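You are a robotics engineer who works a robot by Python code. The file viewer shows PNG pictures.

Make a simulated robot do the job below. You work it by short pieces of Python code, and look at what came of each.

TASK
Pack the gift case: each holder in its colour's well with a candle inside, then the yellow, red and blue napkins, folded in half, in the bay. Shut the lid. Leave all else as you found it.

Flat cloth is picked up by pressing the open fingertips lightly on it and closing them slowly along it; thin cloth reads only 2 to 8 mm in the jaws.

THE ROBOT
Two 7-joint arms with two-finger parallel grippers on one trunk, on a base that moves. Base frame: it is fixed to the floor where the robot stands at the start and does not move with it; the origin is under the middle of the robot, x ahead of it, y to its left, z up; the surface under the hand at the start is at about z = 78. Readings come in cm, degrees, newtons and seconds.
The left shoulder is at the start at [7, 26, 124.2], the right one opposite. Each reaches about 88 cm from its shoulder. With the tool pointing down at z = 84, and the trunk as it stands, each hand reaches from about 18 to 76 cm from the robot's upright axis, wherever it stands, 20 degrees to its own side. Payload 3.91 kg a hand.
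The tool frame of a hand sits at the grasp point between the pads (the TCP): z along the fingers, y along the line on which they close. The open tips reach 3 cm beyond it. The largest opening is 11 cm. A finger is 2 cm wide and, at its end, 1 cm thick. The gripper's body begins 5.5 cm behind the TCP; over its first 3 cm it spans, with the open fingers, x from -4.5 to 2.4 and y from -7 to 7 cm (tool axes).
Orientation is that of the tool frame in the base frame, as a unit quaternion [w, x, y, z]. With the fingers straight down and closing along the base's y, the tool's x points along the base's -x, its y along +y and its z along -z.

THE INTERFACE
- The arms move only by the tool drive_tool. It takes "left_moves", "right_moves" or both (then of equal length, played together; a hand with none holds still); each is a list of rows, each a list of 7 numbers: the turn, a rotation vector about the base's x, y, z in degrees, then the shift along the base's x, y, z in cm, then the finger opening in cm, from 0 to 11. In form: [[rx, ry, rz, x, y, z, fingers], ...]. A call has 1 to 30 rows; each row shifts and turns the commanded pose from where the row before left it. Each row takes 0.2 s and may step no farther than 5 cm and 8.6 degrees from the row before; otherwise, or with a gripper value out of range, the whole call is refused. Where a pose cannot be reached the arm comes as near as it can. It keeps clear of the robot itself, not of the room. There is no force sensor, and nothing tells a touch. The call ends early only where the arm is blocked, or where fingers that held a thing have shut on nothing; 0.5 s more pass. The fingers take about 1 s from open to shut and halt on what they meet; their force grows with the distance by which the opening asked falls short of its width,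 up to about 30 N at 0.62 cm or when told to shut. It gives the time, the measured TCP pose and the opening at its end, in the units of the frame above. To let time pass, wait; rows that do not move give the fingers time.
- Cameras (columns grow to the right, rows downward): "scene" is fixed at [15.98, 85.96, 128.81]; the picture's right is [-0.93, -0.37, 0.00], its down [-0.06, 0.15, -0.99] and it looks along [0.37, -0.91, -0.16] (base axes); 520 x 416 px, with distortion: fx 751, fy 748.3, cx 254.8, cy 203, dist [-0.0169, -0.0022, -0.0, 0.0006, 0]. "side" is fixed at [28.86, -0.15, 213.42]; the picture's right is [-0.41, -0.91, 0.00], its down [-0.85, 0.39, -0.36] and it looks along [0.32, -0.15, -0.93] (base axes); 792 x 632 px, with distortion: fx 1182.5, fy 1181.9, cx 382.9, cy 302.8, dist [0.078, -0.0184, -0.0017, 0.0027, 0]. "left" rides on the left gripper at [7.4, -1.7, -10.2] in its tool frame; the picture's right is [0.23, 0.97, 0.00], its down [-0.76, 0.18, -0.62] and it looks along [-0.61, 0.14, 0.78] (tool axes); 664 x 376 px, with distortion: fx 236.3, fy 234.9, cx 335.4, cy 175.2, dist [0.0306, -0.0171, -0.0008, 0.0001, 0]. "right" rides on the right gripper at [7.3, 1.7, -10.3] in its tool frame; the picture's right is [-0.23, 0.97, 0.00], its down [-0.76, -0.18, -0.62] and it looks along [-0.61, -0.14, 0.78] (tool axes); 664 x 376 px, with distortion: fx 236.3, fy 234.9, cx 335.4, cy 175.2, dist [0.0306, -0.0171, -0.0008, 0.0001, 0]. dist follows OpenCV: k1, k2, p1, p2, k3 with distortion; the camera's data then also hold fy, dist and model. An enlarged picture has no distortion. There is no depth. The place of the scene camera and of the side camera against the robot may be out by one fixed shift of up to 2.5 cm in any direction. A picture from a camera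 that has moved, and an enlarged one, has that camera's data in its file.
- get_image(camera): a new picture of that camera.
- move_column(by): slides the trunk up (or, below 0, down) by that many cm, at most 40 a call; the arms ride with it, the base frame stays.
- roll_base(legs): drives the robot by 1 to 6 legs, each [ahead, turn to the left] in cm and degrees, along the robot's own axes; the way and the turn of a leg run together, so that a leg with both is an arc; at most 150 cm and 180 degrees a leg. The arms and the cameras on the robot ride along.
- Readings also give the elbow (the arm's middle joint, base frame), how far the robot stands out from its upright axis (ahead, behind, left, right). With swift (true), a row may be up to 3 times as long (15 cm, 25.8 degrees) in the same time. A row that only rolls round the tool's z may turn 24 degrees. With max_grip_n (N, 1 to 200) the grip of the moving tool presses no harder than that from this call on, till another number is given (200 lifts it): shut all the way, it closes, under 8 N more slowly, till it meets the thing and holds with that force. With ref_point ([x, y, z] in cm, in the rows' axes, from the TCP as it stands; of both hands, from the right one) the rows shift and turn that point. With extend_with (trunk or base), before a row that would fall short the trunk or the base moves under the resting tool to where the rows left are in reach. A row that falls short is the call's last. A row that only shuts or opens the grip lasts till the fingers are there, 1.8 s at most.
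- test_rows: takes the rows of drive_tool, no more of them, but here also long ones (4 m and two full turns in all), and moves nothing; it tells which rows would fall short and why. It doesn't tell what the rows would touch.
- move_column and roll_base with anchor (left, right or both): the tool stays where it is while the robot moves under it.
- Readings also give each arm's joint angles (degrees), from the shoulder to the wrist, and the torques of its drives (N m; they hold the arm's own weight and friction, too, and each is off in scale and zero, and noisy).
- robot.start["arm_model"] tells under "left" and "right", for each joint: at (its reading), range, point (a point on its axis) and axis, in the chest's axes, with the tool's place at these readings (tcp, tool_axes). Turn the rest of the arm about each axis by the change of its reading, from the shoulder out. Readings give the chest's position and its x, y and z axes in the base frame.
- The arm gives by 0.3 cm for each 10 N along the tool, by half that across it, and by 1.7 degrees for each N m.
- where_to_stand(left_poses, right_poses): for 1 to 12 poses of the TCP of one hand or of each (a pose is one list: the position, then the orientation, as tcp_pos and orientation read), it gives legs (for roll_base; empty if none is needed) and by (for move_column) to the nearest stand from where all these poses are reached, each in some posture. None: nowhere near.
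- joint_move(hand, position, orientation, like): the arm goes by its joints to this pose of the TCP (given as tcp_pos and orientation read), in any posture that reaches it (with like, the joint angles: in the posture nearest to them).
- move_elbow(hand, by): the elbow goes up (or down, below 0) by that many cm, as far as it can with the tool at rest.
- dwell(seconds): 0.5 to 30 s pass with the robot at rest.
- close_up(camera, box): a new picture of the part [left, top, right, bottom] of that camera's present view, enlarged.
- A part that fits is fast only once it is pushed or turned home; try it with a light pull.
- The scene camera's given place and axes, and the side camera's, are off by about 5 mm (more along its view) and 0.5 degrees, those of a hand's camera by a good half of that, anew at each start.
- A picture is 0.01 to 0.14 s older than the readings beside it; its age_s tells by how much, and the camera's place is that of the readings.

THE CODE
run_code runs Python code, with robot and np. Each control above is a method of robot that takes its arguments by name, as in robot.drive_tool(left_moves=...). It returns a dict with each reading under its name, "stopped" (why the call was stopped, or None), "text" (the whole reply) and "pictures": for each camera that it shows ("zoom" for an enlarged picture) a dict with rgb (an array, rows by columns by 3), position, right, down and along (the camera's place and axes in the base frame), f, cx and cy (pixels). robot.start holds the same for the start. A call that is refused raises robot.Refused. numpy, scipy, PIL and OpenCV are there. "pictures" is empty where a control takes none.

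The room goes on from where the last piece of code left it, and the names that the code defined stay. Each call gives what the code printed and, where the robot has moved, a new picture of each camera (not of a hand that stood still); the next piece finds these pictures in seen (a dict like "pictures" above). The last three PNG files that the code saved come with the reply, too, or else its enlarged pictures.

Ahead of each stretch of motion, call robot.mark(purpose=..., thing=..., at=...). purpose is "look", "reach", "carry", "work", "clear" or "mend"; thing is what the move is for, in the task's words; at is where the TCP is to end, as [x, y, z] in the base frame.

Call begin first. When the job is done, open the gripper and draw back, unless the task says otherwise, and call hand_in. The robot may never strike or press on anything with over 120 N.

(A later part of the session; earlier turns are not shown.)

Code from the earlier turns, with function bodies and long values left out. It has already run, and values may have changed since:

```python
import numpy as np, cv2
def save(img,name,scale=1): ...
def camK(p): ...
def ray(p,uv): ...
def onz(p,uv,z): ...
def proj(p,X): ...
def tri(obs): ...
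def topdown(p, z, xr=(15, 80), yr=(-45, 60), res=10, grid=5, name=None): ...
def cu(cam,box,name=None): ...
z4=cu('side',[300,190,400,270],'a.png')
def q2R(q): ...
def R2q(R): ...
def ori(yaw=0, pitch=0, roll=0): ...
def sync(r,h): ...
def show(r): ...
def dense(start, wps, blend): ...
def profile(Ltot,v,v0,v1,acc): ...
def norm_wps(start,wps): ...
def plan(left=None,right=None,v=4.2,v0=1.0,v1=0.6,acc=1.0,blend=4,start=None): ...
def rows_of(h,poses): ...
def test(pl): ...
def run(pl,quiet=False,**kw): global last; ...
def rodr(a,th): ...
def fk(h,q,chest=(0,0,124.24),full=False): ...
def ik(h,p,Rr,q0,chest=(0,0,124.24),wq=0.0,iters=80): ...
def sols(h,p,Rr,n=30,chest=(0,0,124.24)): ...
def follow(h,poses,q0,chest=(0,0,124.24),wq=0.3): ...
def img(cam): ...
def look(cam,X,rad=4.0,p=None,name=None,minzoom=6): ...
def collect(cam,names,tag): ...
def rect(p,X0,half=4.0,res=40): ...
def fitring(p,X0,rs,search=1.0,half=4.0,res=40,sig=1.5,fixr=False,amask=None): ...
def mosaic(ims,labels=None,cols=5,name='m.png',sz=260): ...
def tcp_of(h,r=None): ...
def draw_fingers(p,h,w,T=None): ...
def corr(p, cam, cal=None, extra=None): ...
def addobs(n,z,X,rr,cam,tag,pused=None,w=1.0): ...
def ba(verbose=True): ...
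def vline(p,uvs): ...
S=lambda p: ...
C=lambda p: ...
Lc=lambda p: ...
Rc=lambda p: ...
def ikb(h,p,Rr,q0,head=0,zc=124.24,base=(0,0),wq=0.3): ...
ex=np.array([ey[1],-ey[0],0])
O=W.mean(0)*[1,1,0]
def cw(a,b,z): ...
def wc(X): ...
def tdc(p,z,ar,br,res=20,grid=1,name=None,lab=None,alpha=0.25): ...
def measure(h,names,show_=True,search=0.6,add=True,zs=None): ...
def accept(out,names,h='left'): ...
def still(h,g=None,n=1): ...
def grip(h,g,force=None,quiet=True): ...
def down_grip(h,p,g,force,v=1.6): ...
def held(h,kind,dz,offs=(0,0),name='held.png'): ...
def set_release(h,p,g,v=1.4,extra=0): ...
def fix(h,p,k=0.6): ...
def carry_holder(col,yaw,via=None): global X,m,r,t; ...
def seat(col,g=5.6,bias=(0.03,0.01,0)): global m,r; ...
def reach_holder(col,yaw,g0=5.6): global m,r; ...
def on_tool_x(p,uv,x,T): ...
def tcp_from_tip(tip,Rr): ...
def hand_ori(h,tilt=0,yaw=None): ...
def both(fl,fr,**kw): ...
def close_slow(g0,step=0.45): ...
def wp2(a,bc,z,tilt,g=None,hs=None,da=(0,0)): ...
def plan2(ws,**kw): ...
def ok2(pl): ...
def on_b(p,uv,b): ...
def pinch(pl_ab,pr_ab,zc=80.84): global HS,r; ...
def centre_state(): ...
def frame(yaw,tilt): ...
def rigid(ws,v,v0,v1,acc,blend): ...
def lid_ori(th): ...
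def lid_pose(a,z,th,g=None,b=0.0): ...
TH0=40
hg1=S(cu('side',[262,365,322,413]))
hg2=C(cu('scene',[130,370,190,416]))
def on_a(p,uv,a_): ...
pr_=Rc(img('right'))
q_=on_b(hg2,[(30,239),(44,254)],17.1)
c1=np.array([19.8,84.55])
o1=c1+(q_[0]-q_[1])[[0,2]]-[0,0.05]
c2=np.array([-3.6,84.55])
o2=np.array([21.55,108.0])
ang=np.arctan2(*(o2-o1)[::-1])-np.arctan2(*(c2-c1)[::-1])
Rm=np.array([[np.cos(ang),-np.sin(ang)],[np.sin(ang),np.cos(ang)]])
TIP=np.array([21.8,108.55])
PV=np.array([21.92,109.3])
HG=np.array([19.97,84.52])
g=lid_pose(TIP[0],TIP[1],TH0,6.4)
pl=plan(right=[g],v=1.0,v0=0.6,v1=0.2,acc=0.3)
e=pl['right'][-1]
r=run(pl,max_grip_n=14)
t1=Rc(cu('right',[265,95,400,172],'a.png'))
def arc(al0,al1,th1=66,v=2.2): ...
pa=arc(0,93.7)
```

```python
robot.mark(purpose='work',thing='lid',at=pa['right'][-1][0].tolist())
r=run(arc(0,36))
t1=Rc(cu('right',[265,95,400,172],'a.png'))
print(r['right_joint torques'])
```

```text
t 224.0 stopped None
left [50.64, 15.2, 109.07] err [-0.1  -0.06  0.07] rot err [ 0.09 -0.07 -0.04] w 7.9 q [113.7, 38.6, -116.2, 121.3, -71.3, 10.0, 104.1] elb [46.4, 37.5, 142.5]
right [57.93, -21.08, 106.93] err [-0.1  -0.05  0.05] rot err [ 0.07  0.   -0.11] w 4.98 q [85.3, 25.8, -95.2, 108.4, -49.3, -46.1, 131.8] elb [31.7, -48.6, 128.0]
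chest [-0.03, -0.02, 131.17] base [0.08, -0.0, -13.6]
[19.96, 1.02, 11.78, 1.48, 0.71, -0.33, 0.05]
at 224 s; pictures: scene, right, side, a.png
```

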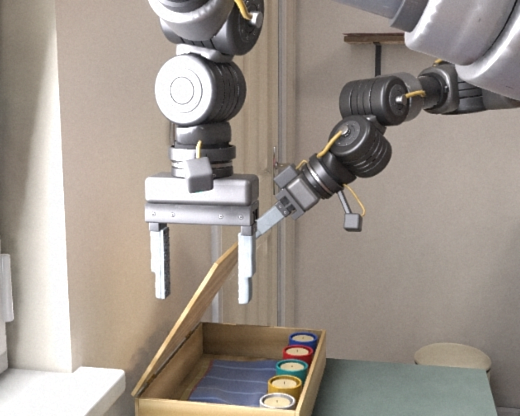

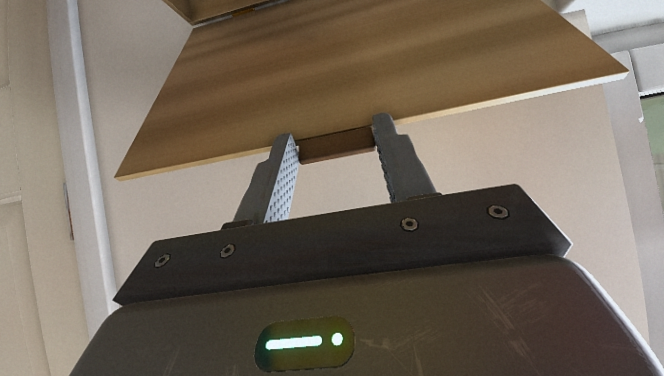

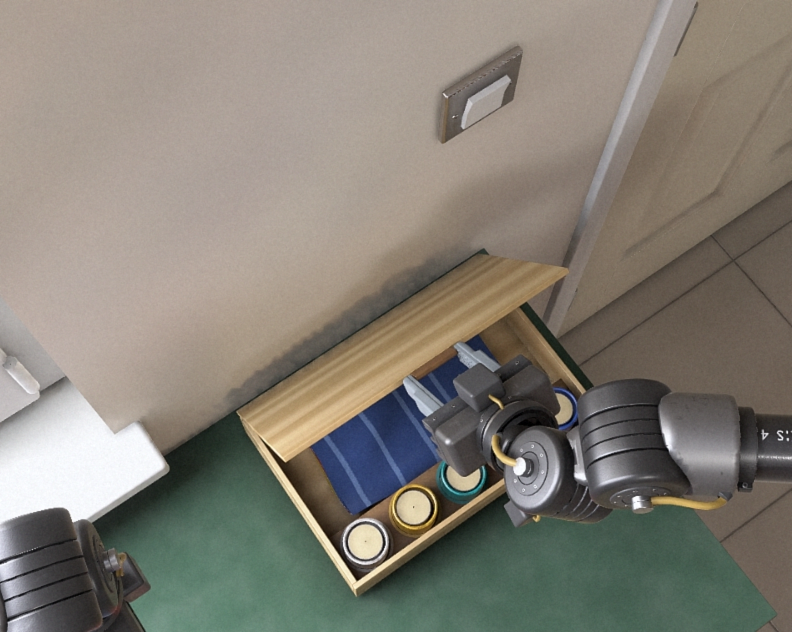

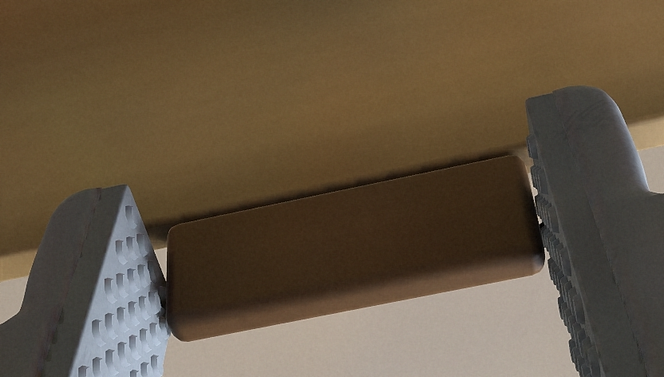

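```python
pa=arc(36,93.7);tt=robot.test_rows(right_moves=rows_of('right',pa['right'][:30]))['text'];print(len(pa['right']),tt)
assert 'every row' in tt
r=run(pa)
print(r['right_joint torques'])
t1=Rc(cu('right',[250,80,420,176],'a.png'))
c=cu('scene',[230,300,380,416],'b.png')
```

```text
20 every row is in reach
t 228.3 stopped None
left [50.68, 15.16, 109.05] err [-0.06 -0.1   0.05] rot err [ 0.09 -0.07 -0.04] w 7.9 q [113.7, 38.5, -116.2, 121.3, -71.4, 10.1, 104.1] elb [46.5, 37.5, 142.5]
right [46.11, -23.26, 85.45] err [-0.01 -0.08  0.09] rot err [ 0.07  0.19 -0.09] w 4.98 q [48.2, 31.0, -120.1, 101.5, 55.2, -42.3, 51.9] elb [20.0, -49.4, 107.4]
chest [0.01, -0.04, 131.11] base [0.08, -0.0, -13.6]
[12.16, 1.59, 5.41, 6.75, 0.39, 0.54, 0.07]
at 228 s; pictures: scene, right, side, a.png, b.png
```

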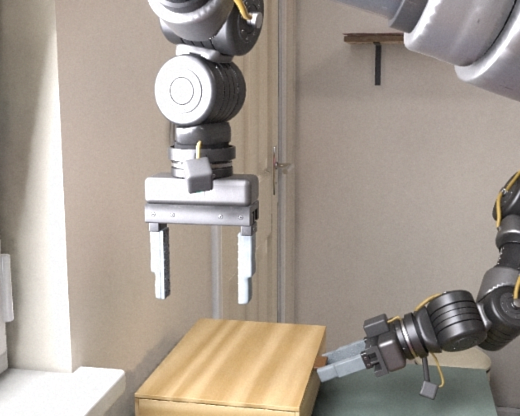

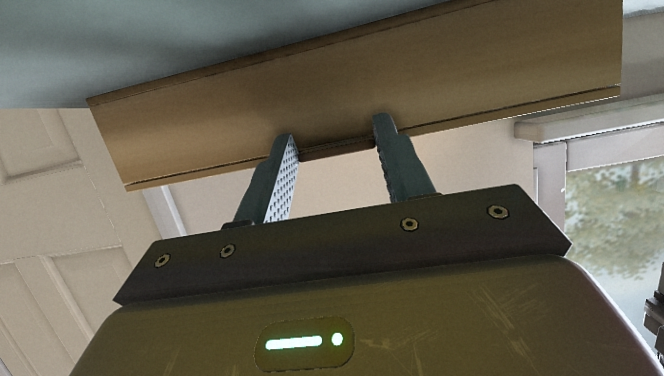

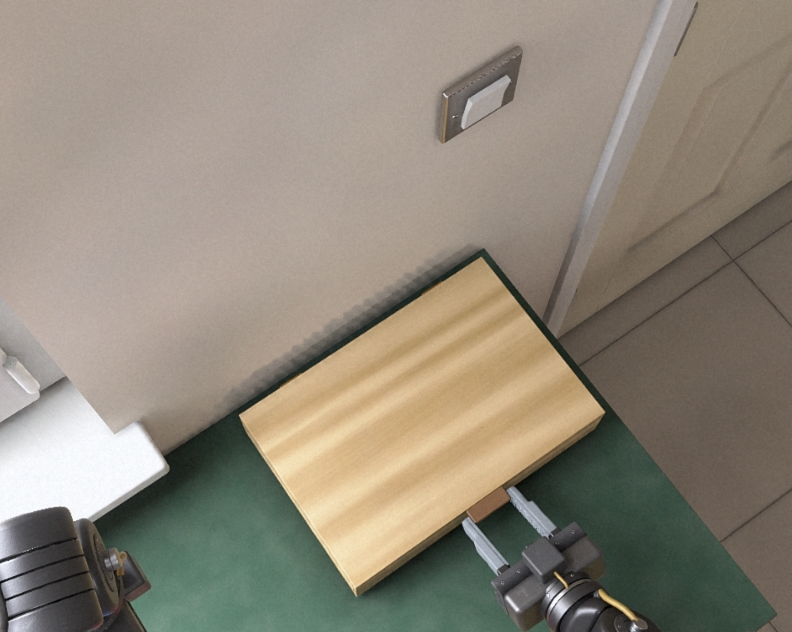

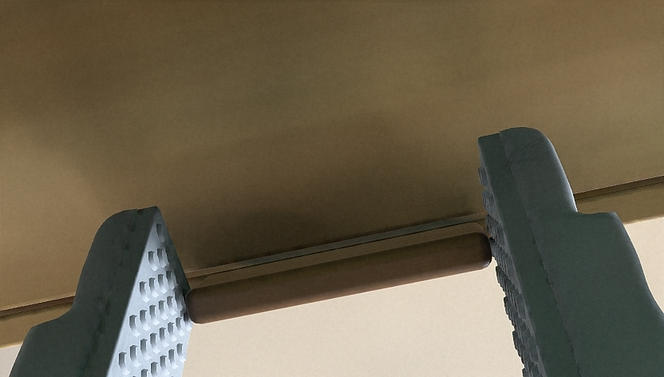

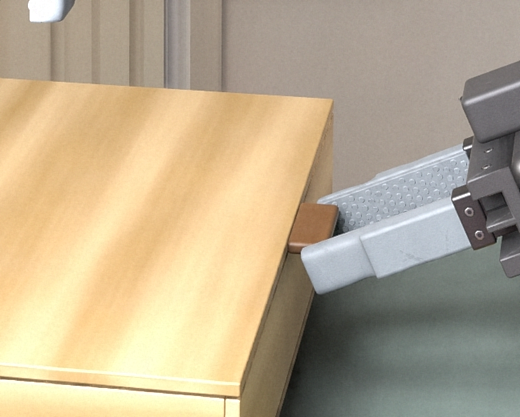

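```python
g0=cu('scene',[270,385,330,416])
robot.mark(purpose='clear',thing='lid',at=cw(-15,-4,100).tolist())
r=grip('right',7.5)
t2=cu('right',[250,80,420,176],'a.png')
g1=cu('scene',[270,385,330,416]);g2=cu('scene',[125,380,185,416])
save(np.hstack([g0['rgb'],g1['rgb'],g2['rgb']]),'b.png')
t4=cu('right',[520,50,640,118],'c.png')
```

```text
width [7.5] None
at 229 s; pictures: scene, right, side, a.png, b.png, c.png
```

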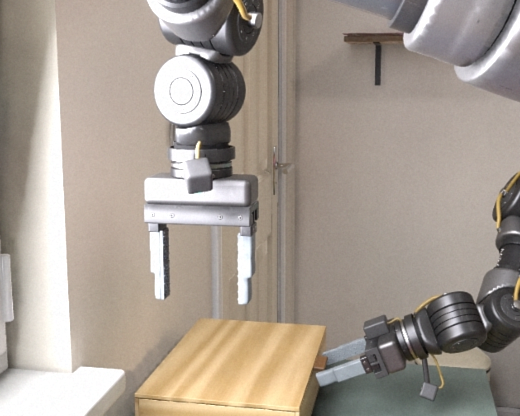

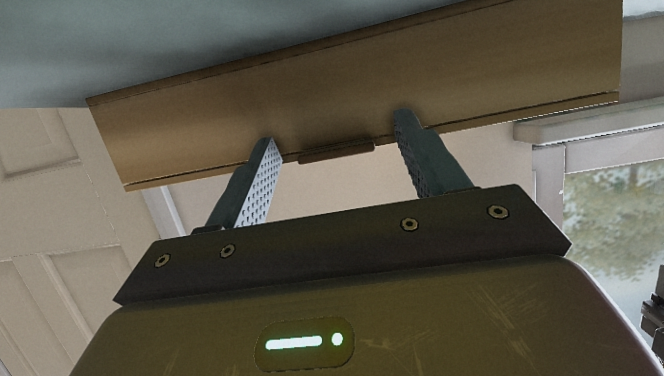

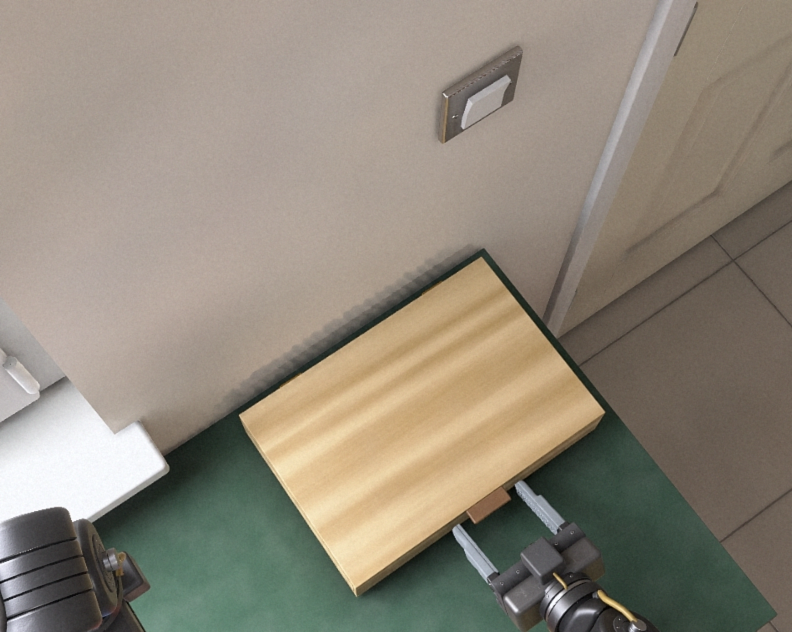

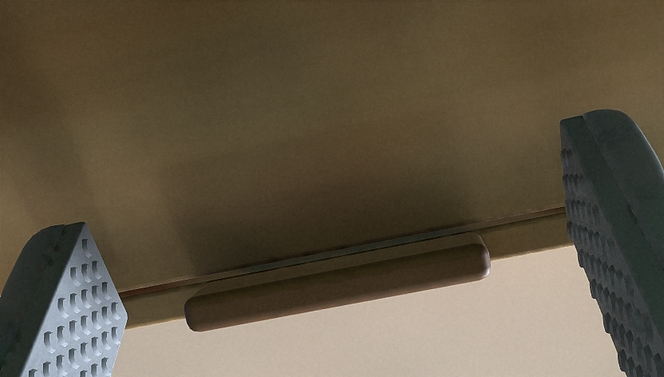

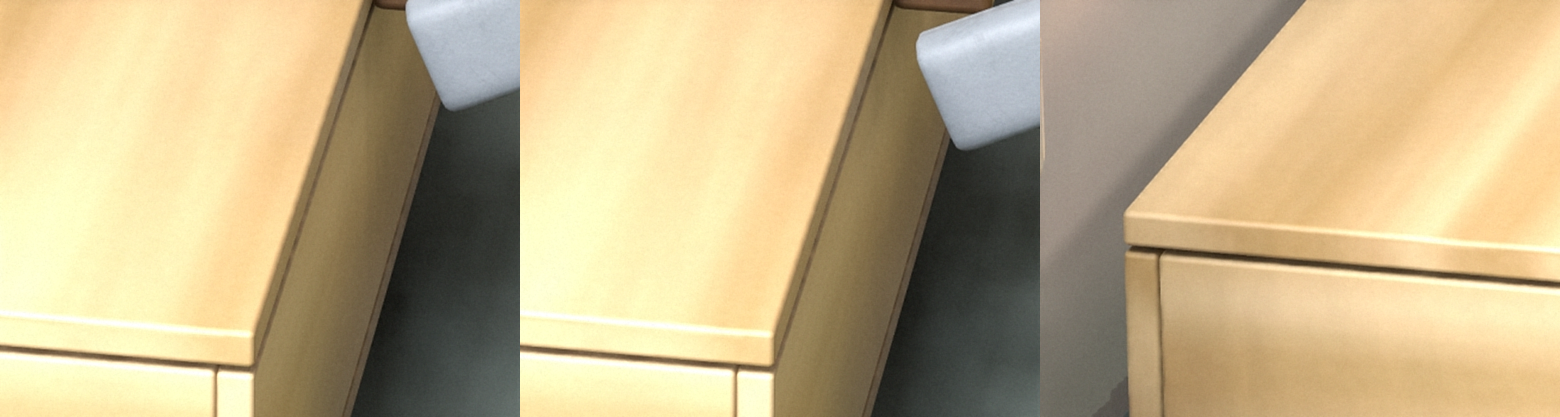

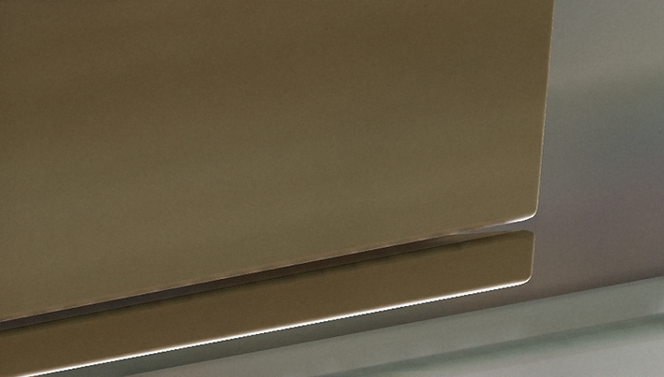

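```python
pl=plan(right=[lid_pose(-9,86.5,64,8.5),lid_pose(-12,99,35,9,b=-6)],v=3.0,v0=0.6,v1=0.6,acc=0.6,blend=3)
tt=robot.test_rows(right_moves=rows_of('right',pl['right']))['text'];print(len(pl['right']),tt)
assert 'every row' in tt
robot.mark(purpose='clear',thing='lid',at=pl['right'][-1][0].tolist())
r=run(pl)
d=S(cu('side',[220,230,620,610]));tdc(d,85.2,(-8,23),(-20,20),res=22,grid=2,name='a.png')
sw3=cu('side',[420,35,560,147],'b.png')
```

```text
10 every row is in reach
t 231.4 stopped None
left [50.68, 15.21, 109.04] err [-0.06 -0.05  0.04] rot err [ 0.09 -0.07 -0.04] w 7.9 q [113.8, 38.5, -116.1, 121.4, -71.4, 10.2, 104.1] elb [46.4, 37.5, 142.4]
right [40.86, -30.2, 101.48] err [-0.11  0.01  0.02] rot err [ 0.02  0.06 -0.04] w 8.99 q [101.3, 37.5, -126.1, 134.4, -44.1, -44.3, 147.8] elb [26.1, -54.8, 135.4]
chest [0.02, 0.02, 131.02] base [0.08, -0.0, -13.6]
at 231 s; pictures: scene, right, side, a.png, b.png
```

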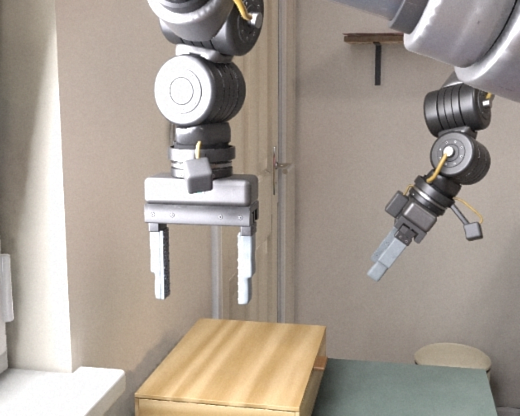

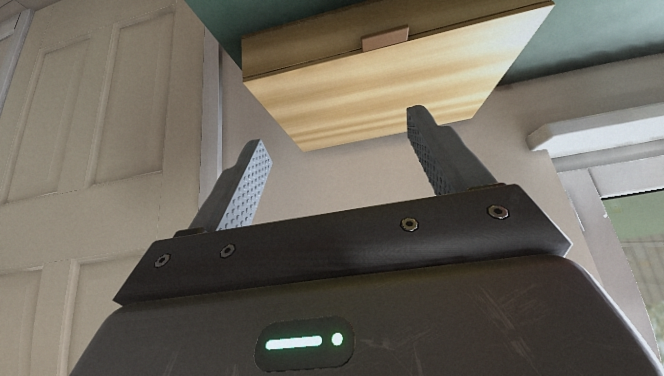

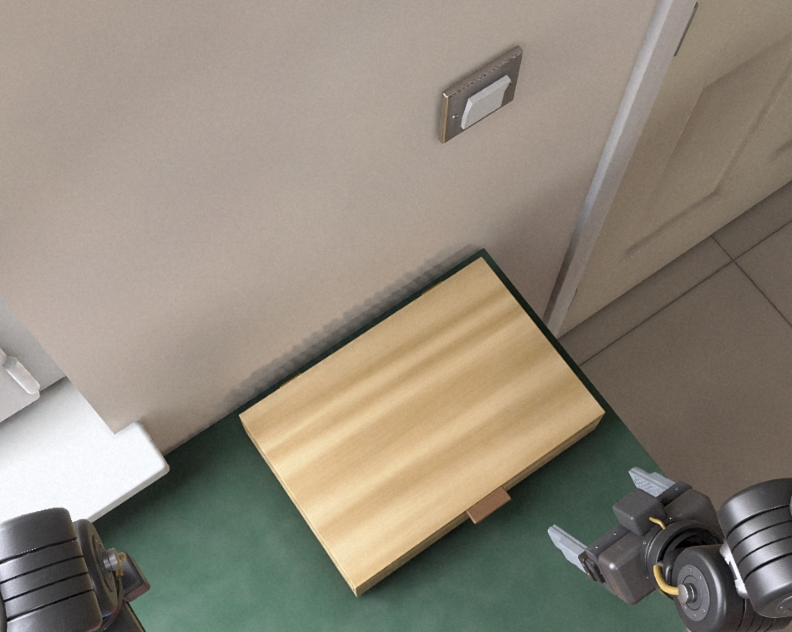

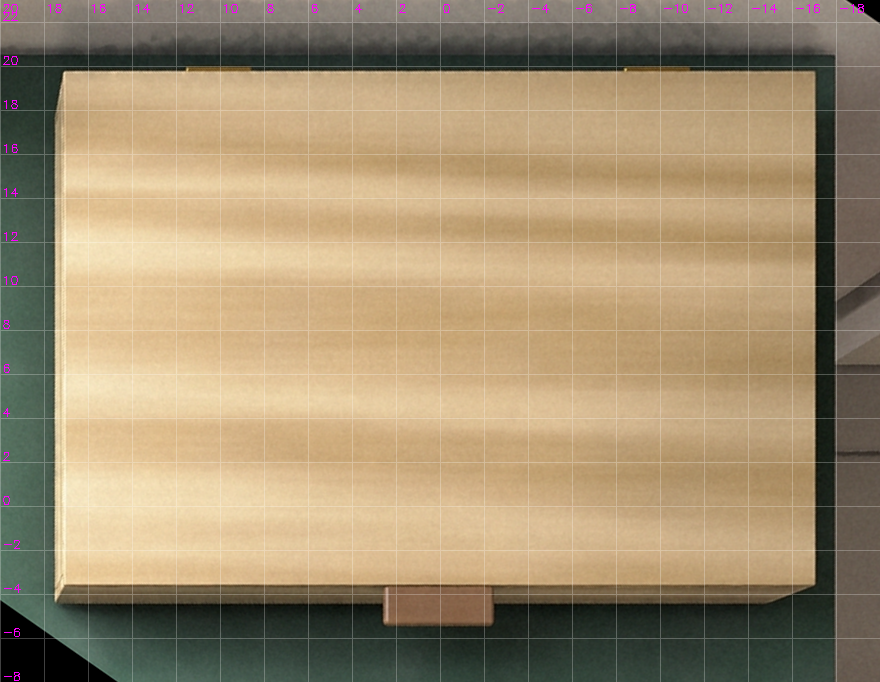

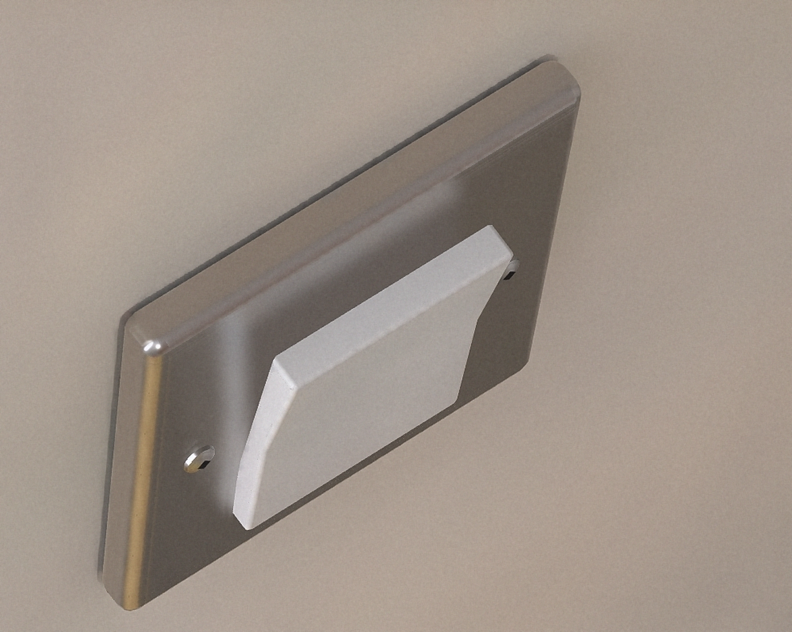

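Request:
hand_in()

```text
Handed in.
```

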